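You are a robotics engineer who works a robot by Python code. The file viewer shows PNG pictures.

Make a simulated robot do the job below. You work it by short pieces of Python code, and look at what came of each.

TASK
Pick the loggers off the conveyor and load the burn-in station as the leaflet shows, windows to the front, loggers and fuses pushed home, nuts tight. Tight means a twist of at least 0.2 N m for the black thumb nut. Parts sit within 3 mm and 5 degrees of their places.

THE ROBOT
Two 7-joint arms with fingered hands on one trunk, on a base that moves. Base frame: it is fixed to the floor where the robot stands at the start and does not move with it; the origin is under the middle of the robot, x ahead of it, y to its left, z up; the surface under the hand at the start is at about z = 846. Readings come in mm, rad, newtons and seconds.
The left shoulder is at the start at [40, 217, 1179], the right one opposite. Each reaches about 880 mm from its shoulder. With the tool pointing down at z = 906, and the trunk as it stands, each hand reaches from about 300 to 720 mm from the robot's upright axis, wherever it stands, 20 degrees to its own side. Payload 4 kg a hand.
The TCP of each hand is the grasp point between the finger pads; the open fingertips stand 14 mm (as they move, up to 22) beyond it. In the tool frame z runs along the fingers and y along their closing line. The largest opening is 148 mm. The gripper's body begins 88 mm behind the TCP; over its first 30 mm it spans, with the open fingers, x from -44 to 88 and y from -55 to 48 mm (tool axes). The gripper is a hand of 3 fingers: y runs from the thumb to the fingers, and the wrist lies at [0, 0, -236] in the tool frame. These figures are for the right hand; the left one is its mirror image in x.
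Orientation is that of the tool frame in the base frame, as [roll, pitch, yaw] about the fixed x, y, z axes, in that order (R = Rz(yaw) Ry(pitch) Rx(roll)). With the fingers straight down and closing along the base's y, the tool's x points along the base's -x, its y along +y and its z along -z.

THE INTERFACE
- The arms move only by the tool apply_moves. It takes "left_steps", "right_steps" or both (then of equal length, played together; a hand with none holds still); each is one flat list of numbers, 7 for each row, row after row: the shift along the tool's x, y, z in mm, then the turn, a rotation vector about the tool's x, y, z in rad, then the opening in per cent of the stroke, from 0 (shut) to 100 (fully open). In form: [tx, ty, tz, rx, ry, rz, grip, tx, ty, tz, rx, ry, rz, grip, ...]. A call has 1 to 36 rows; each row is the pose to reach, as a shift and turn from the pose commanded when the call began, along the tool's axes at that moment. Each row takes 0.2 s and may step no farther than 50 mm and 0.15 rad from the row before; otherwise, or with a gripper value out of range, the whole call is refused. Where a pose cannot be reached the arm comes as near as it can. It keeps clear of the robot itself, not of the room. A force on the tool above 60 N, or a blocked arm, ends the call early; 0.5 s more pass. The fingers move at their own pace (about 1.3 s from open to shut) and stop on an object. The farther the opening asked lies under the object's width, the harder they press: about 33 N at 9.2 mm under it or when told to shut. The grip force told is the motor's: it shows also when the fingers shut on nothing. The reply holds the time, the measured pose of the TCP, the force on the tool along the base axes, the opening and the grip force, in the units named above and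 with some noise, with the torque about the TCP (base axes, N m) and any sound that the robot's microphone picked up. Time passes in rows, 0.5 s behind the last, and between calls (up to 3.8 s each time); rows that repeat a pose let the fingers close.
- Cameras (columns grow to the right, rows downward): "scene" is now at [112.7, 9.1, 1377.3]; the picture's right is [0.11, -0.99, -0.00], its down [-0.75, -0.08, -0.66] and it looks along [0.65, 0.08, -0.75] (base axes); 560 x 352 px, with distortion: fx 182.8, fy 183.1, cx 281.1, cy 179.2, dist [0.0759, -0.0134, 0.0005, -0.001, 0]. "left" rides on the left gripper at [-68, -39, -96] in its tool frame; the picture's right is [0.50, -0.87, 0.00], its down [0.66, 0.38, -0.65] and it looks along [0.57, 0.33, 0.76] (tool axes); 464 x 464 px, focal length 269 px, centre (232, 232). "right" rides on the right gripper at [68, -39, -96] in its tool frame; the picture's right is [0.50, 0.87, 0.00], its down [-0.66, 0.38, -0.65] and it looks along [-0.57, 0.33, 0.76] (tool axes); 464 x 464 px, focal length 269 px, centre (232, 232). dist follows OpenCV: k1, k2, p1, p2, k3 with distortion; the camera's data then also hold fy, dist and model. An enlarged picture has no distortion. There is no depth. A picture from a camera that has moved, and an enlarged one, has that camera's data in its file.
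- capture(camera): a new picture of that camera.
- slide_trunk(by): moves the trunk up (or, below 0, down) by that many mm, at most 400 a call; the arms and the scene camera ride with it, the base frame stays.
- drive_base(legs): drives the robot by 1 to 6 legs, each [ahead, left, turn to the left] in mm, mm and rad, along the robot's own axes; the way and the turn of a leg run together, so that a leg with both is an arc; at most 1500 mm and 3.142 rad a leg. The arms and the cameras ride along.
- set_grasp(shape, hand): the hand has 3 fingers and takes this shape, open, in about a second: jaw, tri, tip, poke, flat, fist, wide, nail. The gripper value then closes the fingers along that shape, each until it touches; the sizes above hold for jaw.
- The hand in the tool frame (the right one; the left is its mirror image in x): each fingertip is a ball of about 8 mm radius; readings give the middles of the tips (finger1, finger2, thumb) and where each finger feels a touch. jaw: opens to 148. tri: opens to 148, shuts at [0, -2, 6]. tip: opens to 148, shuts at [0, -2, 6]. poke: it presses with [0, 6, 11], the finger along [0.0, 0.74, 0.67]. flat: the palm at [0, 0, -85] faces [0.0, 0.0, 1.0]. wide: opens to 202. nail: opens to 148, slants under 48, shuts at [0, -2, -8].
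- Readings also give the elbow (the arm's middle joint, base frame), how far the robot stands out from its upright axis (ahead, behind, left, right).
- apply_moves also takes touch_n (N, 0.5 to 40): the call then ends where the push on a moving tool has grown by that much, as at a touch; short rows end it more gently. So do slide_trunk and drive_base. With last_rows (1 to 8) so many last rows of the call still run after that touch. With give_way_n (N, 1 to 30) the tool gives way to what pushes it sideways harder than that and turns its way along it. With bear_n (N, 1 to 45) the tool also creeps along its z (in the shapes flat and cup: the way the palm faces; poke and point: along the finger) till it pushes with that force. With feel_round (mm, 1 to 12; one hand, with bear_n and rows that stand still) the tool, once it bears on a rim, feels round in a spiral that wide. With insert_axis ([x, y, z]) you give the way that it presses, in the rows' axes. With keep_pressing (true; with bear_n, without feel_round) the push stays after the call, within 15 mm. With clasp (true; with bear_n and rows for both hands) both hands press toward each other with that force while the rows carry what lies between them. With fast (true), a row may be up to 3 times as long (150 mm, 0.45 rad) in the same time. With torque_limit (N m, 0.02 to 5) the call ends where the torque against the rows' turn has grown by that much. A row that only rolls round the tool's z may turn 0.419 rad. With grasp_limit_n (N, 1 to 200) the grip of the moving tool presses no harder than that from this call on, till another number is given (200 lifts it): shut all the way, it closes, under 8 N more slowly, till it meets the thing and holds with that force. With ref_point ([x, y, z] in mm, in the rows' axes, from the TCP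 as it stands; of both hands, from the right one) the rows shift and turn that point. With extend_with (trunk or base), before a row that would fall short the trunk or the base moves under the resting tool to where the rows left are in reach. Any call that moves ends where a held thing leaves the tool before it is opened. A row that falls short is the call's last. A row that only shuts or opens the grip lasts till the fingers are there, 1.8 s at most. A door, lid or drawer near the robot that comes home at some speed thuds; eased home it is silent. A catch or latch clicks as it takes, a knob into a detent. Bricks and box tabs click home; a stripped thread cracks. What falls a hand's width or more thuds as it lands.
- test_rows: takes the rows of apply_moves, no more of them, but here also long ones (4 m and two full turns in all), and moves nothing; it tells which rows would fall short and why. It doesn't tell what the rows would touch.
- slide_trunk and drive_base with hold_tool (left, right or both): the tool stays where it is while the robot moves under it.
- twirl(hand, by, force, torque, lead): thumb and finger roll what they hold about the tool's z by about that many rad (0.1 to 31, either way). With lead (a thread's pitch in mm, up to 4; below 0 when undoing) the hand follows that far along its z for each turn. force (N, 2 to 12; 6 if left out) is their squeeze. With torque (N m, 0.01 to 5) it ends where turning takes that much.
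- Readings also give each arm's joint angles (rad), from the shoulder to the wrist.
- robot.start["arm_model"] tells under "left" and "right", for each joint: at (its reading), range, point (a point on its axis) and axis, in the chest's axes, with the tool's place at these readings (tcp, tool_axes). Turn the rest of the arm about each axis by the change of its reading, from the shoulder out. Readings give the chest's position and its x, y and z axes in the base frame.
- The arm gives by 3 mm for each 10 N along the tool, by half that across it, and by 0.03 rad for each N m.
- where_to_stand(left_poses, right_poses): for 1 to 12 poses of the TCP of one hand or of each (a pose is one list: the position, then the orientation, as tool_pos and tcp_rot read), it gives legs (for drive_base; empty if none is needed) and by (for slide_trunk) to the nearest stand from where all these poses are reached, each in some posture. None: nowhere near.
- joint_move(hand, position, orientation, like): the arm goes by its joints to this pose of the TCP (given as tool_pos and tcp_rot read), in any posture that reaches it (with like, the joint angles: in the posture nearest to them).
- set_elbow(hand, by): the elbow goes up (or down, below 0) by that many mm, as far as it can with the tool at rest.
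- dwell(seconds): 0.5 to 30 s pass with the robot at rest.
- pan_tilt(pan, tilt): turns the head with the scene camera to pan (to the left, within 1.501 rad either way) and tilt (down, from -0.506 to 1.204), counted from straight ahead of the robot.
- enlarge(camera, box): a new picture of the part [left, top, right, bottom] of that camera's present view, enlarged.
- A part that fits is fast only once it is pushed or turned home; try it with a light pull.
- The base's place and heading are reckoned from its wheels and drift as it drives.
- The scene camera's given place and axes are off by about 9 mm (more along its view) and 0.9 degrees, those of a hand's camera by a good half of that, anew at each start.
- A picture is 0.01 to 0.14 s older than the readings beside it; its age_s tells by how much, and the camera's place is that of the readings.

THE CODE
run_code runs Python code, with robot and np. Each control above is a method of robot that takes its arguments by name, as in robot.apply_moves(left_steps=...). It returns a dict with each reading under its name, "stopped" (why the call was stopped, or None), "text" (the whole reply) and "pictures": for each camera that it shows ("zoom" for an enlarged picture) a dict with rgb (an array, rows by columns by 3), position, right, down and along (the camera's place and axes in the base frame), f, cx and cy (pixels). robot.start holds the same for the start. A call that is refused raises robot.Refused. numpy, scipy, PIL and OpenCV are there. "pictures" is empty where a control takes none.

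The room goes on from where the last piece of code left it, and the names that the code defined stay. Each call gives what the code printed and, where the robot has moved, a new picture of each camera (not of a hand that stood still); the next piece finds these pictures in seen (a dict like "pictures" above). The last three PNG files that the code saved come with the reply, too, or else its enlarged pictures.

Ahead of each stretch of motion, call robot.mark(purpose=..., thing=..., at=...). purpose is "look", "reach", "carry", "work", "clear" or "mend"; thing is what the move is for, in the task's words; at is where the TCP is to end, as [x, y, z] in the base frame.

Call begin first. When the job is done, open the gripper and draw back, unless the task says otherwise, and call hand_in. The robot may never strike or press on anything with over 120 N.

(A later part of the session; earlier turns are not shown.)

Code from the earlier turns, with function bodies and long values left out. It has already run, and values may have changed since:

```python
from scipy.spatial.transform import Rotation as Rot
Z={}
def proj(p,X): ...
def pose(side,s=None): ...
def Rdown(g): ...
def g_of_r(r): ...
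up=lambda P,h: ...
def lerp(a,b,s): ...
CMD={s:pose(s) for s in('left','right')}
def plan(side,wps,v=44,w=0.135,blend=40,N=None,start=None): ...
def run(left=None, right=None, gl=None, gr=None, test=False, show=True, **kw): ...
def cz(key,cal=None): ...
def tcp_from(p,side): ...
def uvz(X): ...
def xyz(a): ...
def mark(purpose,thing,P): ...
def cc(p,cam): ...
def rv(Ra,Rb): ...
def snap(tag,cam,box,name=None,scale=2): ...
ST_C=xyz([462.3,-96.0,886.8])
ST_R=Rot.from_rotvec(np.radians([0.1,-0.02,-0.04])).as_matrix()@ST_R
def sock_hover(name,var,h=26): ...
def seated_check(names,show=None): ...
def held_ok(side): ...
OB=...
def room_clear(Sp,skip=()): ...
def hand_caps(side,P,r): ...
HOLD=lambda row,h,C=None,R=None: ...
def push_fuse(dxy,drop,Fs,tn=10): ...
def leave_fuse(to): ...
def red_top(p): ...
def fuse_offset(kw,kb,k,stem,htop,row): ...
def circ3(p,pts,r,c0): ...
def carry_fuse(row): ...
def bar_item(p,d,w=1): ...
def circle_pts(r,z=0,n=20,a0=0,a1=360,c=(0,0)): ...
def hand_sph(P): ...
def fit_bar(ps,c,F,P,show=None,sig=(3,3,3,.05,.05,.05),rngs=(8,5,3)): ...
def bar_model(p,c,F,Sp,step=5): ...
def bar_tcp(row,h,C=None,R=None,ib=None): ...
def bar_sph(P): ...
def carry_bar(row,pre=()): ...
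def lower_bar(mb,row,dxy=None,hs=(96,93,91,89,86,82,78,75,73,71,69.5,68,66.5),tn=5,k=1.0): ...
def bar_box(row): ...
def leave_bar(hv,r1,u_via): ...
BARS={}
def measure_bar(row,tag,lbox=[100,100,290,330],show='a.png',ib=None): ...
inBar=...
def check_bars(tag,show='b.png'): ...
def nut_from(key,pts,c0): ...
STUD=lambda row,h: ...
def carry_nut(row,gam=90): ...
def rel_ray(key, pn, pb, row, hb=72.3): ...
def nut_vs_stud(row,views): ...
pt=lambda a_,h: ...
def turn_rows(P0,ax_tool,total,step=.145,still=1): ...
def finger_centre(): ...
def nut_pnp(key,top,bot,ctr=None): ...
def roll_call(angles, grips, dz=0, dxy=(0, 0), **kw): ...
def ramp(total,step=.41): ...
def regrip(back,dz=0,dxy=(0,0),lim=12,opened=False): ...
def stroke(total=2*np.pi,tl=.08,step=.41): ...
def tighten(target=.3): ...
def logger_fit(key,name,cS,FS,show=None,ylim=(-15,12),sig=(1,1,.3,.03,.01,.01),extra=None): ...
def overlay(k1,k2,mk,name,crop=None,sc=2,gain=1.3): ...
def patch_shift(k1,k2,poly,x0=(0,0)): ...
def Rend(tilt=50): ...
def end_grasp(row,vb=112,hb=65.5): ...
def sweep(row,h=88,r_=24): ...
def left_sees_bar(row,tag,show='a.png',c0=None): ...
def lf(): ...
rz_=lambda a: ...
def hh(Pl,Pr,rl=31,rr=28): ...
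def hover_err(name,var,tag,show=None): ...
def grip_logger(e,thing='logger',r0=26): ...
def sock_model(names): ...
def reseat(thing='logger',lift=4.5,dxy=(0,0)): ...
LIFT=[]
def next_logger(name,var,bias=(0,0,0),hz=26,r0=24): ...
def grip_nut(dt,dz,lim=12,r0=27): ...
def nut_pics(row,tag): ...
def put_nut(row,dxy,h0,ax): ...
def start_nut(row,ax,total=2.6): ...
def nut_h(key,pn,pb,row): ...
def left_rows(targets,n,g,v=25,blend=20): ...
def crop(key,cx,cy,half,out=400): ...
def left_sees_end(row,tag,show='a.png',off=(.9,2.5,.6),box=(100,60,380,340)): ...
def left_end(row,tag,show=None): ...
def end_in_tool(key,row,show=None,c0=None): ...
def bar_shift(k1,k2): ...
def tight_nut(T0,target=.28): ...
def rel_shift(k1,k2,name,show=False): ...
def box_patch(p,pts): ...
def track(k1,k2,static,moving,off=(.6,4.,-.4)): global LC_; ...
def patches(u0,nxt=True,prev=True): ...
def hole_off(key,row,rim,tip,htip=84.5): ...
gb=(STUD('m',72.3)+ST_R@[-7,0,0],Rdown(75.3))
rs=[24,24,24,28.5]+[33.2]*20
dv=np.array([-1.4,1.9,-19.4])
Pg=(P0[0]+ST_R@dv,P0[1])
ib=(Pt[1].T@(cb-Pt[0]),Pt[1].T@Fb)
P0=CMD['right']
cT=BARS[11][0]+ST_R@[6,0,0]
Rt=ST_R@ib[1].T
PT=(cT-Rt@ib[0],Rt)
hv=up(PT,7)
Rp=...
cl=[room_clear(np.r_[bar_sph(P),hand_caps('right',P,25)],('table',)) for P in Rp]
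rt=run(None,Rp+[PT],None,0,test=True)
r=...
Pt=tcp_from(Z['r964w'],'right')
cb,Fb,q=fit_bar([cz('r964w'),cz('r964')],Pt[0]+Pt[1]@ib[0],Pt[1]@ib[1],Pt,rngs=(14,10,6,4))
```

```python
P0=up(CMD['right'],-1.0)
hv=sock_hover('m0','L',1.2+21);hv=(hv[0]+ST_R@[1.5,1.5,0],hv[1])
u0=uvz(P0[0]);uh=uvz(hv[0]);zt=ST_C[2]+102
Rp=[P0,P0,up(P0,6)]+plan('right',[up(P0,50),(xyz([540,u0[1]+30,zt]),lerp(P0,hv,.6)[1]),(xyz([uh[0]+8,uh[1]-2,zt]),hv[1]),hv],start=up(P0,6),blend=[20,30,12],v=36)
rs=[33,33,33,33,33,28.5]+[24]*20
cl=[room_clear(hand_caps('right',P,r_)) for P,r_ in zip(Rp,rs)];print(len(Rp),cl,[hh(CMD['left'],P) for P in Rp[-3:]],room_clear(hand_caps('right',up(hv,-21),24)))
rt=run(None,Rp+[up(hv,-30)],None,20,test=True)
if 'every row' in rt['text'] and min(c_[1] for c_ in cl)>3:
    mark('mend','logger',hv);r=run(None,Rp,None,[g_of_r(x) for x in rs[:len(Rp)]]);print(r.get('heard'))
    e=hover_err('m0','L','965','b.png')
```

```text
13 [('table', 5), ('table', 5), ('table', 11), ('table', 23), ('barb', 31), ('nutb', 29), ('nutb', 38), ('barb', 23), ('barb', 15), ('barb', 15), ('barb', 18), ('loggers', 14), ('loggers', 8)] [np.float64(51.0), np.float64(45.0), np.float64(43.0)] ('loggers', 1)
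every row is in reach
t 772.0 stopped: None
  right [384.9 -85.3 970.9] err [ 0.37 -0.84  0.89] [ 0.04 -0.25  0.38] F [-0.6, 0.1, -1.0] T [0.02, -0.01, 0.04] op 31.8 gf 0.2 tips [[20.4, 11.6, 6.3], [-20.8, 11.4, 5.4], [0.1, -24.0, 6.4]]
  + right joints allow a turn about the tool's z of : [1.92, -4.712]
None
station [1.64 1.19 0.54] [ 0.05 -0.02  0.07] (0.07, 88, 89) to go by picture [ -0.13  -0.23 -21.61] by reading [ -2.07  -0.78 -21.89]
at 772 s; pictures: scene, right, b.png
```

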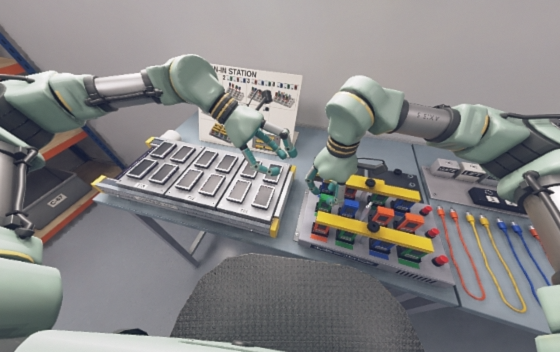

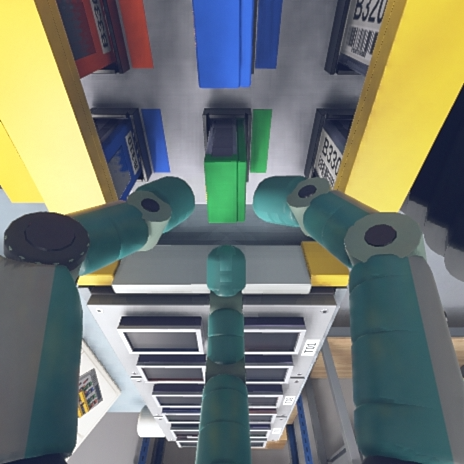

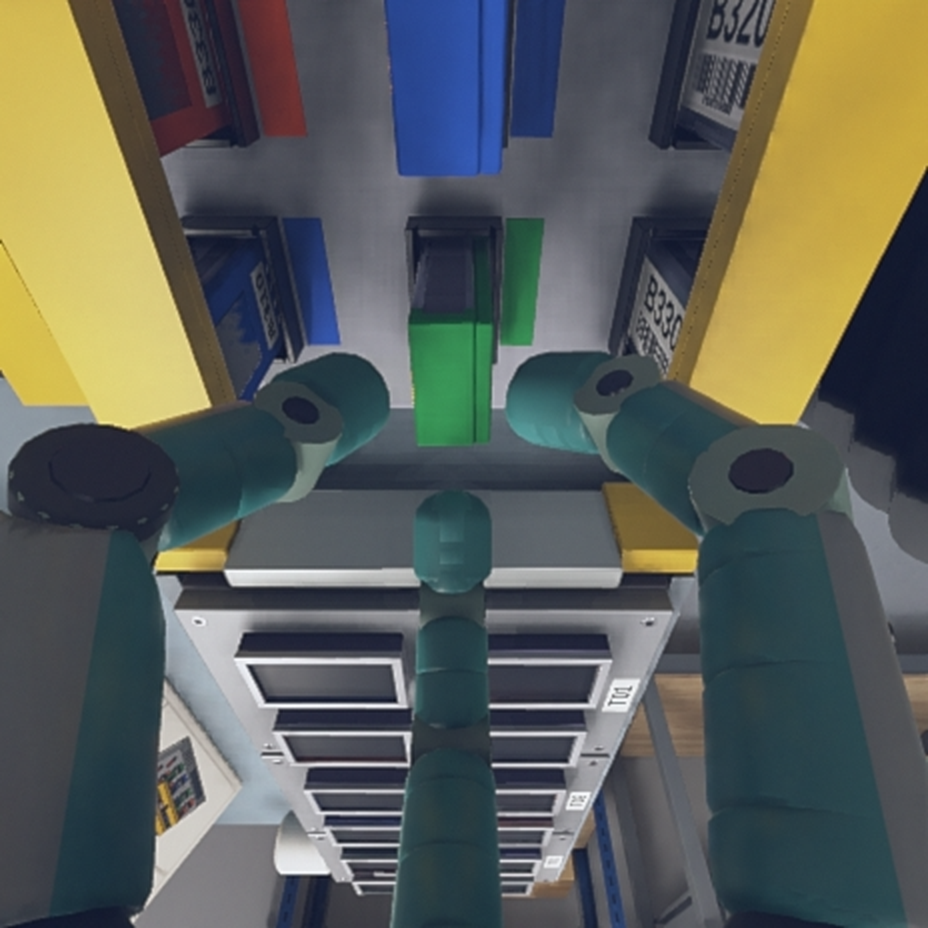

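```python
r=grip_logger(np.array([-.2,-.2,-21.5]),r0=24)
if not r['stopped'] and held_ok('right'): r=reseat()
print(LIFT)
```

```text
t 773.9 stopped: None
  right [384.4 -84.9 947.5] err [ 0.1  -0.33 -1.01] [ 0.04 -0.17 -0.08] F [-0.6, -0.5, 0.4] T [0.02, -0.02, 0.02] op 20.5 gf 25.0 tips [[14.9, 10.2, 4.5], [-13.6, 9.1, 4.2], [0.2, -16.0, 4.6]]
  + right_touch : [[13.3, 5.7, 4.8], [-8.4, 6.2, 3.7], [2.3, -11.3, 5.6]]
  + right joints allow a turn about the tool's z of : [1.92, -4.712]
None force [-0.45 -0.64  0.4 ]
lifted 5.7999999999999545 None [0.4, -0.5, -0.2]
t 776.8 stopped: stopped in row 7 (right hand): the force on the tool changed by as much as was asked; the commanded pose now lies on the row's line, as far along as the tool got
  right [386.8 -83.9 946.2] err [2.5  0.67 6.19] [ 0.01 -0.04 -0.08] F [1.9, 1.1, 1.9] T [-0.05, -0.01, 0.03] op 21.1 gf 25.0 tips [[15.1, 9.4, 5.0], [-13.2, 7.7, 3.8], [0.3, -15.4, 5.0]]
  + right_touch : [[13.0, 6.3, 4.5], [-9.2, 5.9, 5.1], [1.3, -11.0, 5.4]]
  + right joints allow a turn about the tool's z of : [1.92, -4.712]
  + heard : snap
  + stopped in row 7 (right hand) : the force on the tool changed by as much as was asked; the commanded pose now lies on the row's line, as far along as the tool got
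pressed -1.2999999999999545 heard snap force [1.56 1.55 1.9 ]
[None, None, None, None]
at 777 s; pictures: scene, right
```

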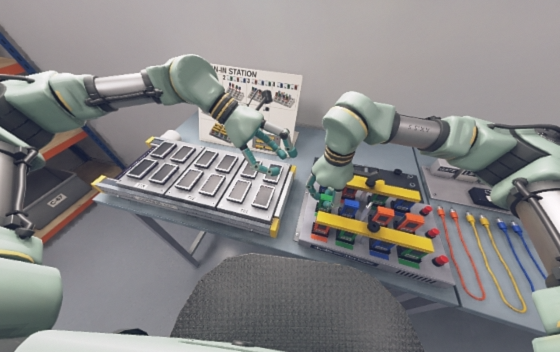

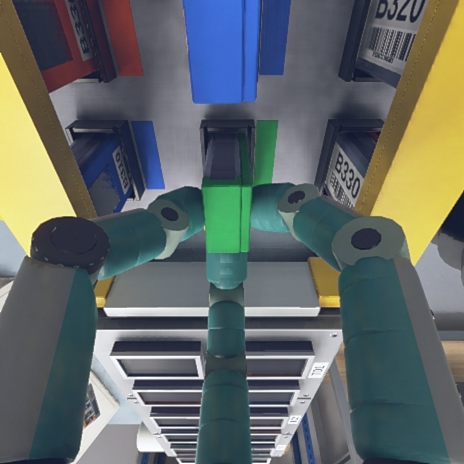

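```python
HEARD=[]
if not hasattr(robot,'_wrapped_'):
    def _wrap(nm):
        f0=getattr(robot,nm)
        def f(*a,**k):
            r=f0(*a,**k)
            if r.get('heard'): HEARD.append((r.get('time_s'),nm,r.get('heard')))
            return r
        return f
    try:
        for nm in('capture','enlarge','apply_moves','test_rows'): setattr(robot,nm,_wrap(nm))
        robot._wrapped_=True
    except Exception as ex: print('cannot log',ex)
P0=CMD['right'];cbar=xyz([564.5,-54.2,874.4]);Rg=Rdown(75.3)
gb=(cbar+ST_R@[-8.,1.5,-1.5],Rg);hv=up(gb,21);uh=uvz(hv[0]);u0=uvz(P0[0]);zt=ST_C[2]+102
Rp=[P0,up(P0,5)]+plan('right',[(np.r_[P0[0][:2],zt],P0[1]),(xyz([540,uh[1]+30,zt]),lerp(P0,hv,.7)[1]),(xyz([uh[0],uh[1],uh[2]+40]),Rg),hv],start=up(P0,5),blend=[12,30,20],v=36)
rs=[24]*6+[28.5]+[33.2]*20
cl=[room_clear(hand_caps('right',P,r_)) for P,r_ in zip(Rp,rs)];print(len(Rp),cl,min(hh(CMD['left'],P) for P in Rp))
rt=run(None,Rp+[gb],None,20,test=True)
if 'every row' in rt['text'] and min(c_[1] for c_ in cl[3:])>3:
    mark('mend','yellow bar',hv);r=run(None,Rp,None,[g_of_r(x) for x in rs[:len(Rp)]]);print(r.get('heard'))
    snap('r966w','right',[60,0,464,380],'b.png',2);snap('r966','right',[160,130,320,290])
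    Pt=tcp_from(Z['r966w'],'right');cb,Fb,q=fit_bar([cz('r966w'),cz('r966')],cbar,ST_R,Pt,rngs=(14,10,6,4));print(uvz(cb),rv(Fb,ST_R),q,'rel',ST_R.T@(cb-Pt[0]),rv(Pt[1],Rg))
    seated_check(['m0','m1','m2','m3'],'a.png')
print(HEARD)
```

```text
12 [('loggers', 1), ('loggers', 1), ('loggers', 4), ('loggers', 23), ('barb', 15), ('barb', 15), ('barb', 16), ('barb', 31), ('nutb', 39), ('barb', 40), ('deck', 31), ('deck', 29)] 43.0
every row is in reach
t 780.4 stopped: None
  right [ 524.1 -195.4  894.3] err [ 0.22 -0.43  0.4 ] [-0.11 -0.18  0.25] F [0.1, 0.3, -0.6] T [-0.01, 0.02, -0.02] op 51.1 gf 0.1 tips [[28.8, 16.5, 5.9], [-29.2, 16.3, 5.8], [0.3, -32.7, 5.4]]
  + right joints allow a turn about the tool's z of : [2.793, -3.491]
None
[565.68 -52.98 873.83] [0.32 1.12 0.39] (0.16, 135, 144) rel [  9.26   0.28 -19.76] [-0.04 -0.16  0.1 ]
m0 (0.09, 77, 100) off [-0.    0.42  0.45] [-0.23  1.37 -0.3 ]
m1 (0.16, 79, 100) off [-0.01  0.03  0.41] [-0.56  1.33 -0.28]
m2 (0.25, 80, 100) off [-0.01  0.1   0.35] [-0.38  1.21 -1.17]
m3 (0.4, 93, 100) off [-0.01  0.01  0.49] [ 0.01  0.92 -1.6 ]
[]
at 780 s; pictures: scene, right, b.png, a.png
```

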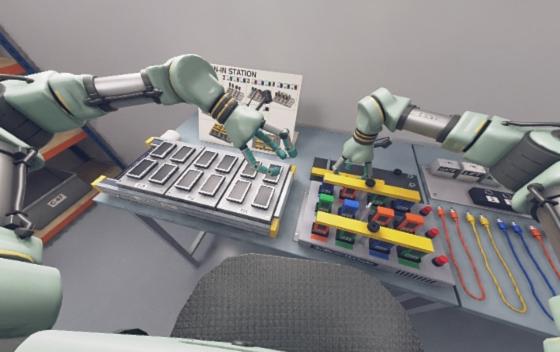

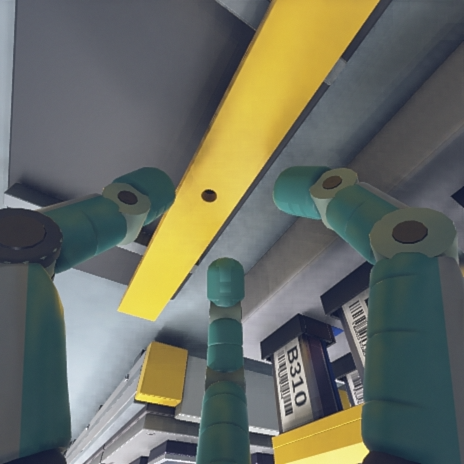

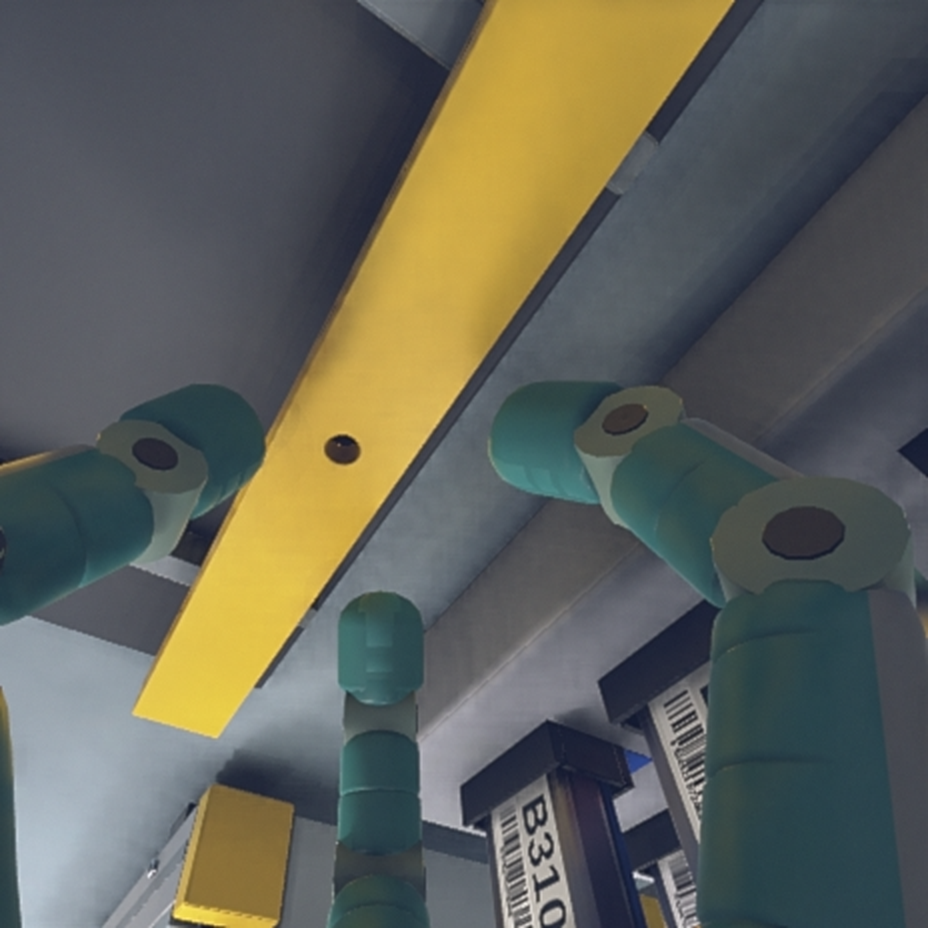

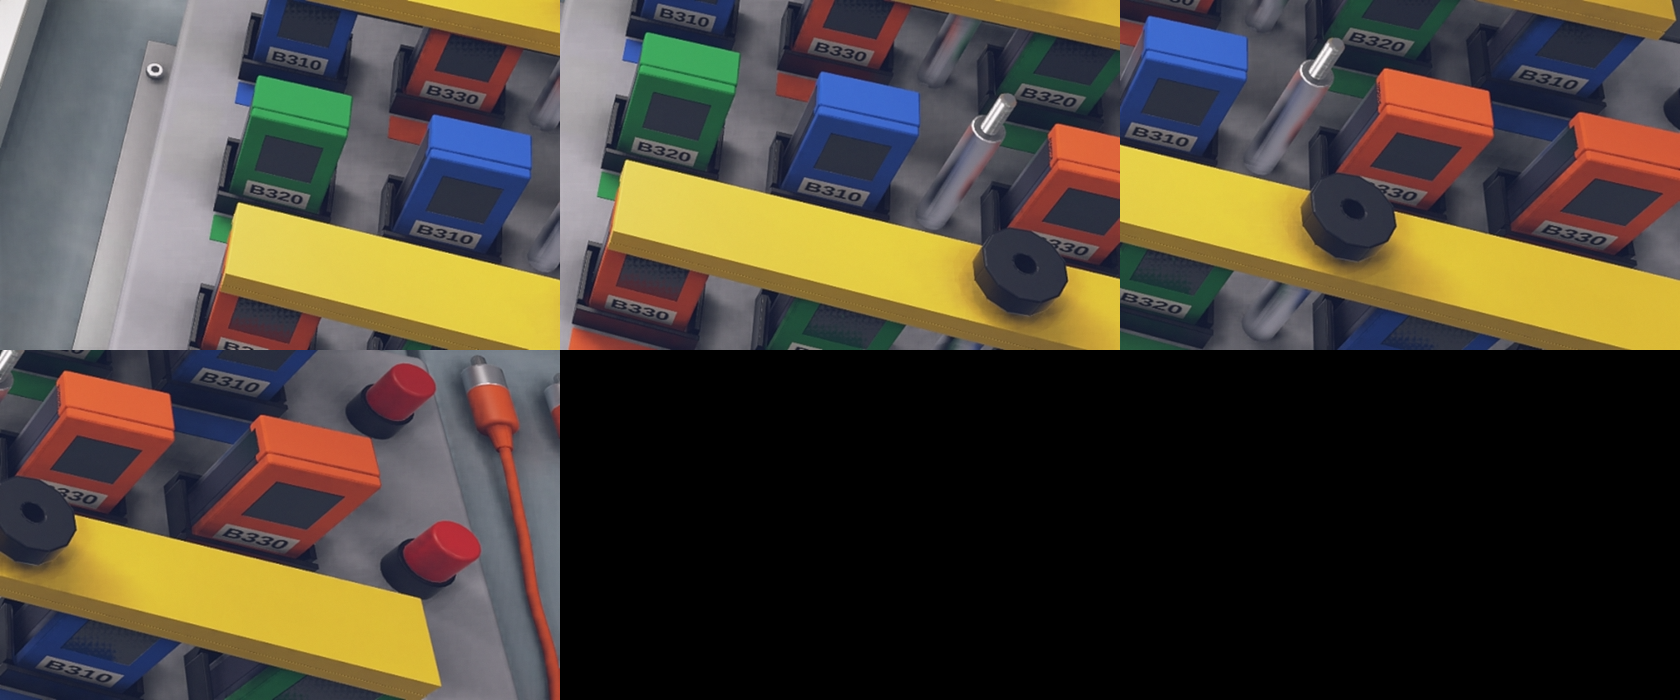

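```python
P0=CMD['right'];dv=np.array([1.,.6,-20.4]);Pg=(P0[0]+ST_R@dv,P0[1]);mark('mend','yellow bar',Pg)
Rp=[(P0[0]+ST_R@(dv*[1,1,.38]),P0[1]),(P0[0]+ST_R@(dv*[1,1,.82]),P0[1]),Pg,Pg,Pg]
r=run(None,Rp,None,[g_of_r(33.2)]*3+[0,0],grasp_limit_n=13);print(r.get('heard'))
if not r['stopped'] and held_ok('right'):
    inBar=(np.array([1.2,-10.4,-3.6]),inBar[1])
    P0=CMD['right'];r=carry_bar('m',pre=[up(P0,h) for h in(3,10,24,44)])
    print(r and r.get('heard'))
    if r:
        mb=measure_bar2('m','967',show='a.png')
```

```text
t 782.7 stopped: None
  right [ 524.6 -196.3  873.2] err [-0.41 -1.69 -0.3 ] [-0.11 -0.18  0.25] F [-0.1, -1.0, -0.2] T [-0.02, -0.03, -0.02] op 35.3 gf 13.2 tips [[11.8, 11.8, 2.2], [-12.1, 11.8, 2.0], [0.0, -27.9, 6.4]]
  + left_mean force : [0.04, 0.29, 0.21]
  + right_mean force : [0.14, 0.39, 0.02]
  + right_touch : [[11.8, 6.2, 4.3], [-12.1, 5.7, 5.2], [0.5, -21.1, 5.4]]
  + right joints allow a turn about the tool's z of : [2.793, -3.491]
None
15 [29, 31, 34, 42, 41, 42, 45, 34, 16, 8, 10, 10, 18, 12, 8] 335
every row is in reach
t 786.2 stopped: None
  right [ 345.6 -191.5  983.4] err [ 1.04 -0.52  1.05] [ 0.19 -0.12  0.16] F [-0.3, -0.1, -1.1] T [-0.01, 0.0, -0.01] op 34.4 gf 12.8 tips [[10.1, 11.8, 1.8], [-11.0, 11.9, 1.4], [0.0, -27.9, 6.4]]
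  + right_touch : [[10.1, 6.5, 3.6], [-9.9, 6.6, 4.1], [-0.4, -22.0, 5.1]]
  + right joints allow a turn about the tool's z of : [2.618, -4.189]
None
station scene [464.66 -94.59 886.75] (0.07, 221, 221) left [463.07 -93.94 886.96] [0.   0.02 0.03] (0.13, 114, 114)
by the hand [-1.14 -1.59 99.88] [1.06 1.71 0.31] (0.26, 100, 123) in tool [ 1.96 -9.24 -3.52]
from outside 1 [ -6.67   1.96 101.82] [ 2.12 -0.75  0.44] (0.08, 125, 128)
from outside 2 [-2.55  1.04 96.84] [ 1.59 -0.33  0.01] (0.38, 210, 233)
at 786 s; pictures: scene, right, a.png
```

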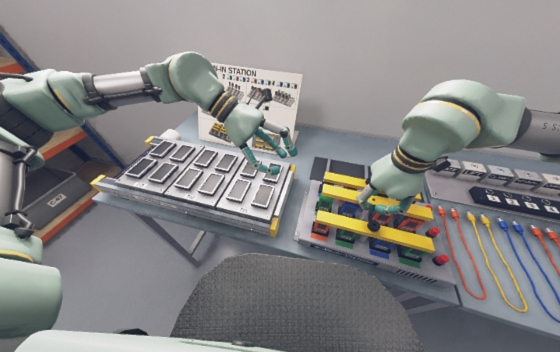

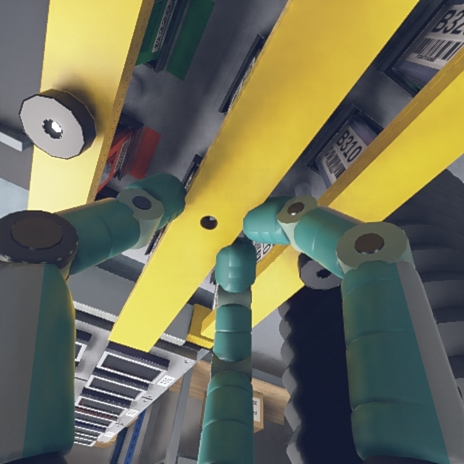

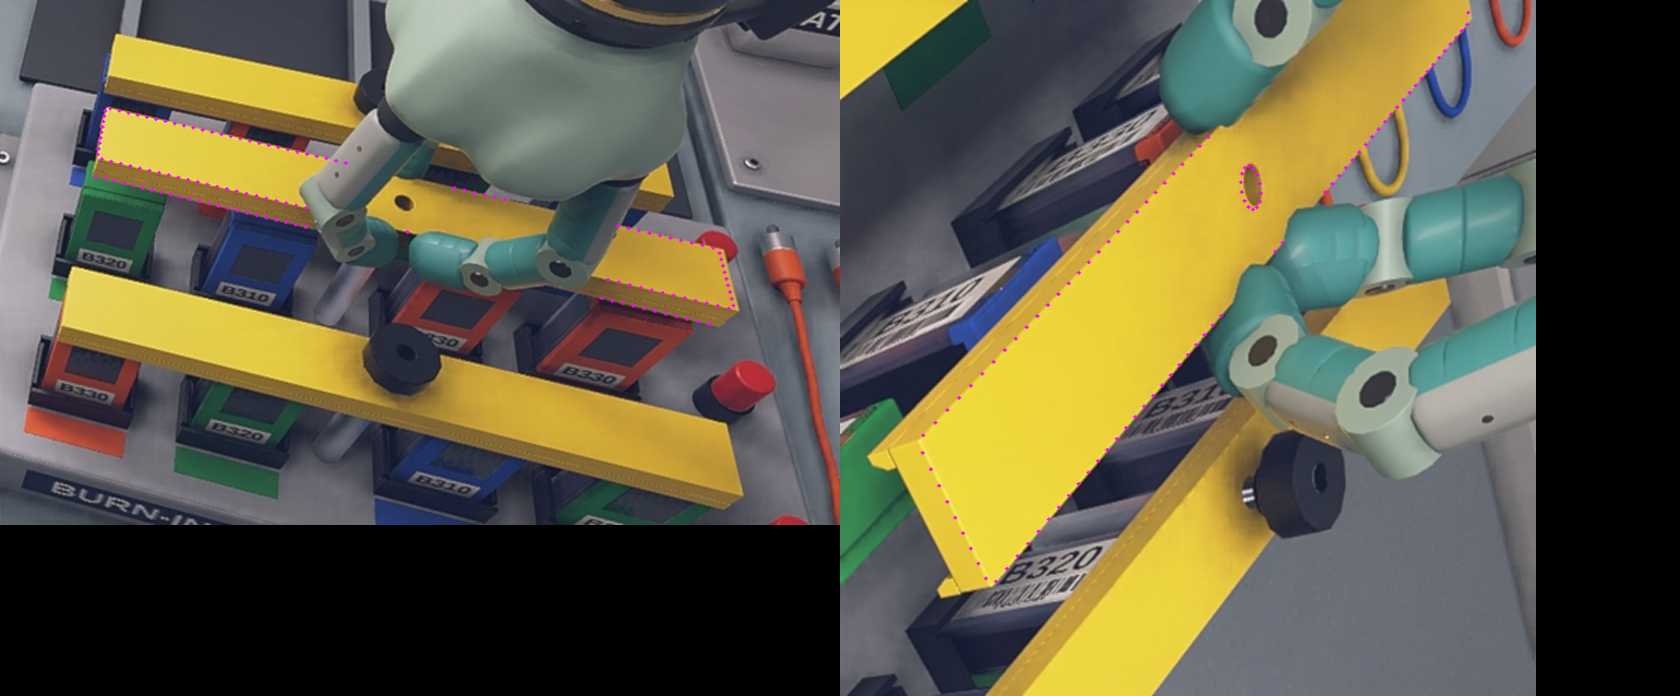

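```python
mb['c']=np.array([-70-2.4,.6,97.4]);mb['F']=Rot.from_rotvec(np.radians([1.45,0,.1])).as_matrix()
r=lower_bar(mb,'m',hs=(95,93,91,89,86,83,80,78.5),tn=5);print(r.get('heard'))
mb2=measure_bar2('m','968',show='a.png')
snap('r968h','right',[180,195,240,255],'b.png',2)
uv=proj(cc(robot.capture(camera='left')['pictures']['left'],'l'),ST_C+ST_R@[-70,110,66])[0];snap('l968e','left',[int(uv[0])-40,int(uv[1])-40,int(uv[0])+40,int(uv[1])+40],'c.png',2)
```

```text
t 788.4 stopped: None
  right [ 346.  -193.1  962.4] err [-0.71 -0.87 -1.02] [ 0.24 -0.01 -0.2 ] F [0.1, 0.4, -0.7] T [0.0, 0.02, -0.01] op 34.4 gf 12.8 tips [[10.1, 11.8, 1.8], [-10.1, 12.0, 1.1], [0.0, -27.9, 6.4]]
  + right_touch : [[9.6, 7.1, 4.0], [-10.1, 6.0, 3.8], [-0.3, -24.1, 5.0]]
  + right joints allow a turn about the tool's z of : [2.443, -4.189]
moved [  0.8   -1.48 -21.  ] top now at about 76.40268572440996
None
station scene [464.71 -94.62 886.83] (0.08, 243, 244) left [463.09 -93.81 887.04] [0.   0.03 0.03] (0.12, 103, 104)
by the hand [-0.27 -2.46 80.88] [-0.85 -0.57 -0.11] (0.22, 106, 123) in tool [ 2.06 -9.33 -4.18]
from outside 1 [-4.52  0.8  80.89] [ 0.72 -0.58 -0.08] (0.08, 120, 124)
from outside 2 [-0.79  0.25 76.12] [ 0.08 -0.13 -0.56] (0.34, 206, 232)
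at 788 s; pictures: scene, right, a.png, b.png, c.png
```

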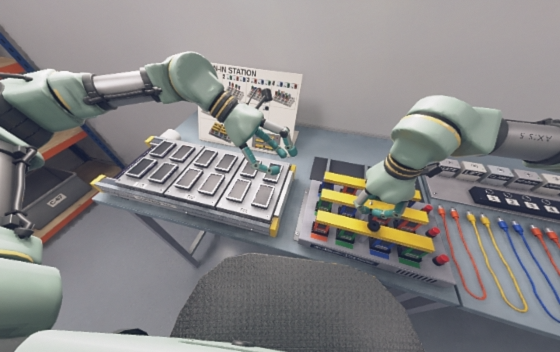

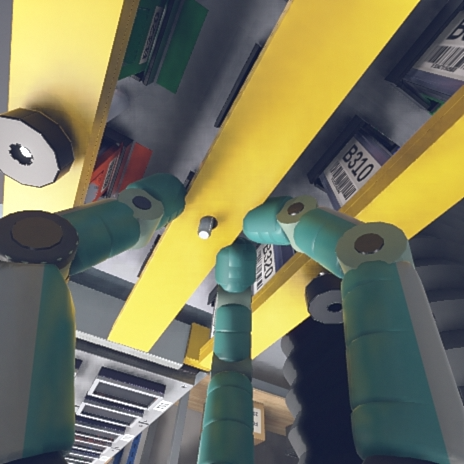

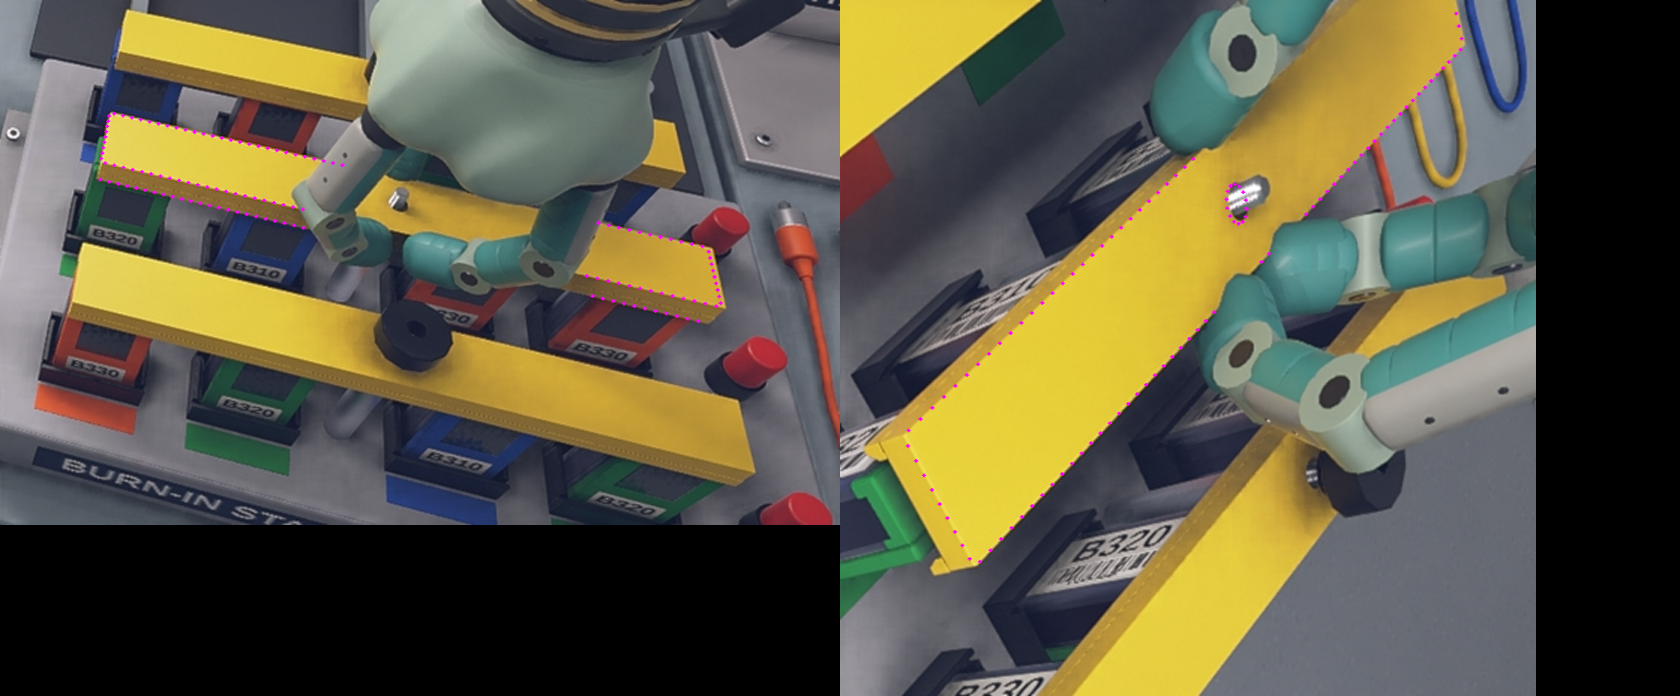

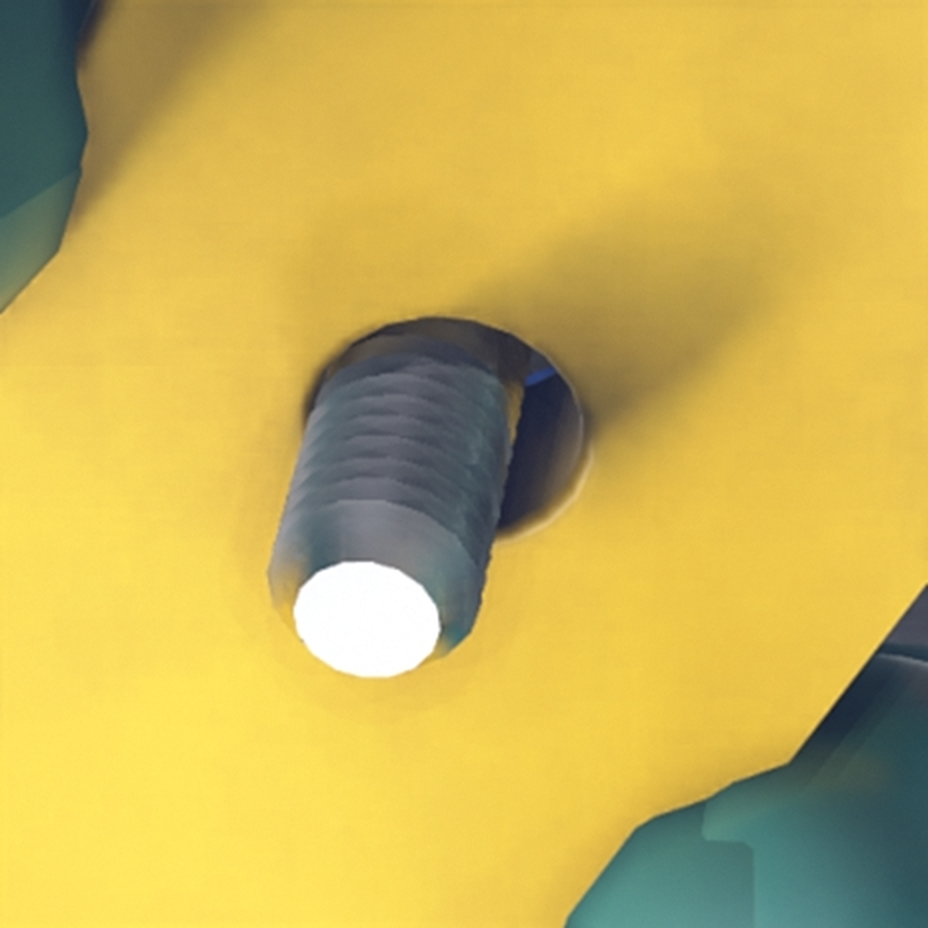

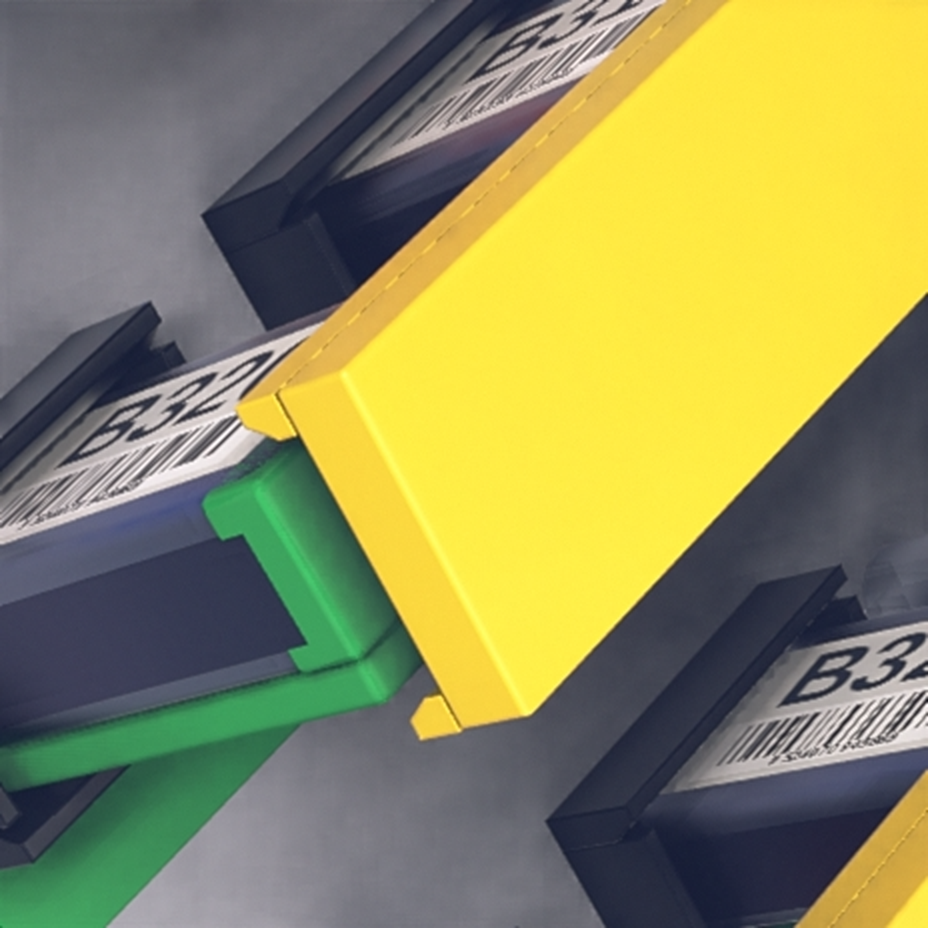

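```python
mb2['c']=np.array([-70-.95,-.55,77.]);mb2['F']=Rot.from_rotvec(np.radians([.1,-.2,-.35])).as_matrix()
r=lower_bar(mb2,'m',hs=(75.8,74.5,73,71.5,70,68.5),tn=3);print(r.get('heard'))
snap('r969h','right',[180,195,240,255],'b.png',2)
uv=proj(cc(robot.capture(camera='left')['pictures']['left'],'l'),ST_C+ST_R@[-70,110,66])[0];snap('l969e','left',[int(uv[0])-40,int(uv[1])-40,int(uv[0])+40,int(uv[1])+40],'c.png',2)
check_bars('969')
```

```text
t 790.1 stopped: stopped in row 6 (right hand): the force on the tool changed by as much as was asked; the commanded pose now lies on the row's line, as far along as the tool got
  right [ 348.2 -193.4  958.7] err [ 0.46 -1.41  3.75] [ 0.22 -0.03  0.02] F [-0.9, 0.0, 0.4] T [0.03, -0.03, -0.01] op 34.6 gf 12.7 tips [[10.1, 11.8, 1.8], [-10.1, 12.0, 1.1], [0.0, -27.9, 6.4]]
  + right_touch : [[9.8, 6.0, 3.5], [-9.8, 6.4, 4.9], [0.0, -23.1, 4.3]]
  + right joints allow a turn about the tool's z of : [2.443, -4.189]
  + stopped in row 6 (right hand) : the force on the tool changed by as much as was asked; the commanded pose now lies on the row's line, as far along as the tool got
moved [ 2.2   0.26 -3.7 ] top now at about 73.2997601380207
None
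b [-4.5   1.18 77.12] [ 0.55 -0.12 -0.08] (0.1, 94, 165)
m [-2.7   1.24 76.66] [ 0.48 -0.19  0.37] (0.11, 128, 165)
f [-2.09  2.66 77.16] [0.71 0.06 0.27] (0.07, 162, 165)
at 790 s; pictures: scene, right, b.png, c.png
```

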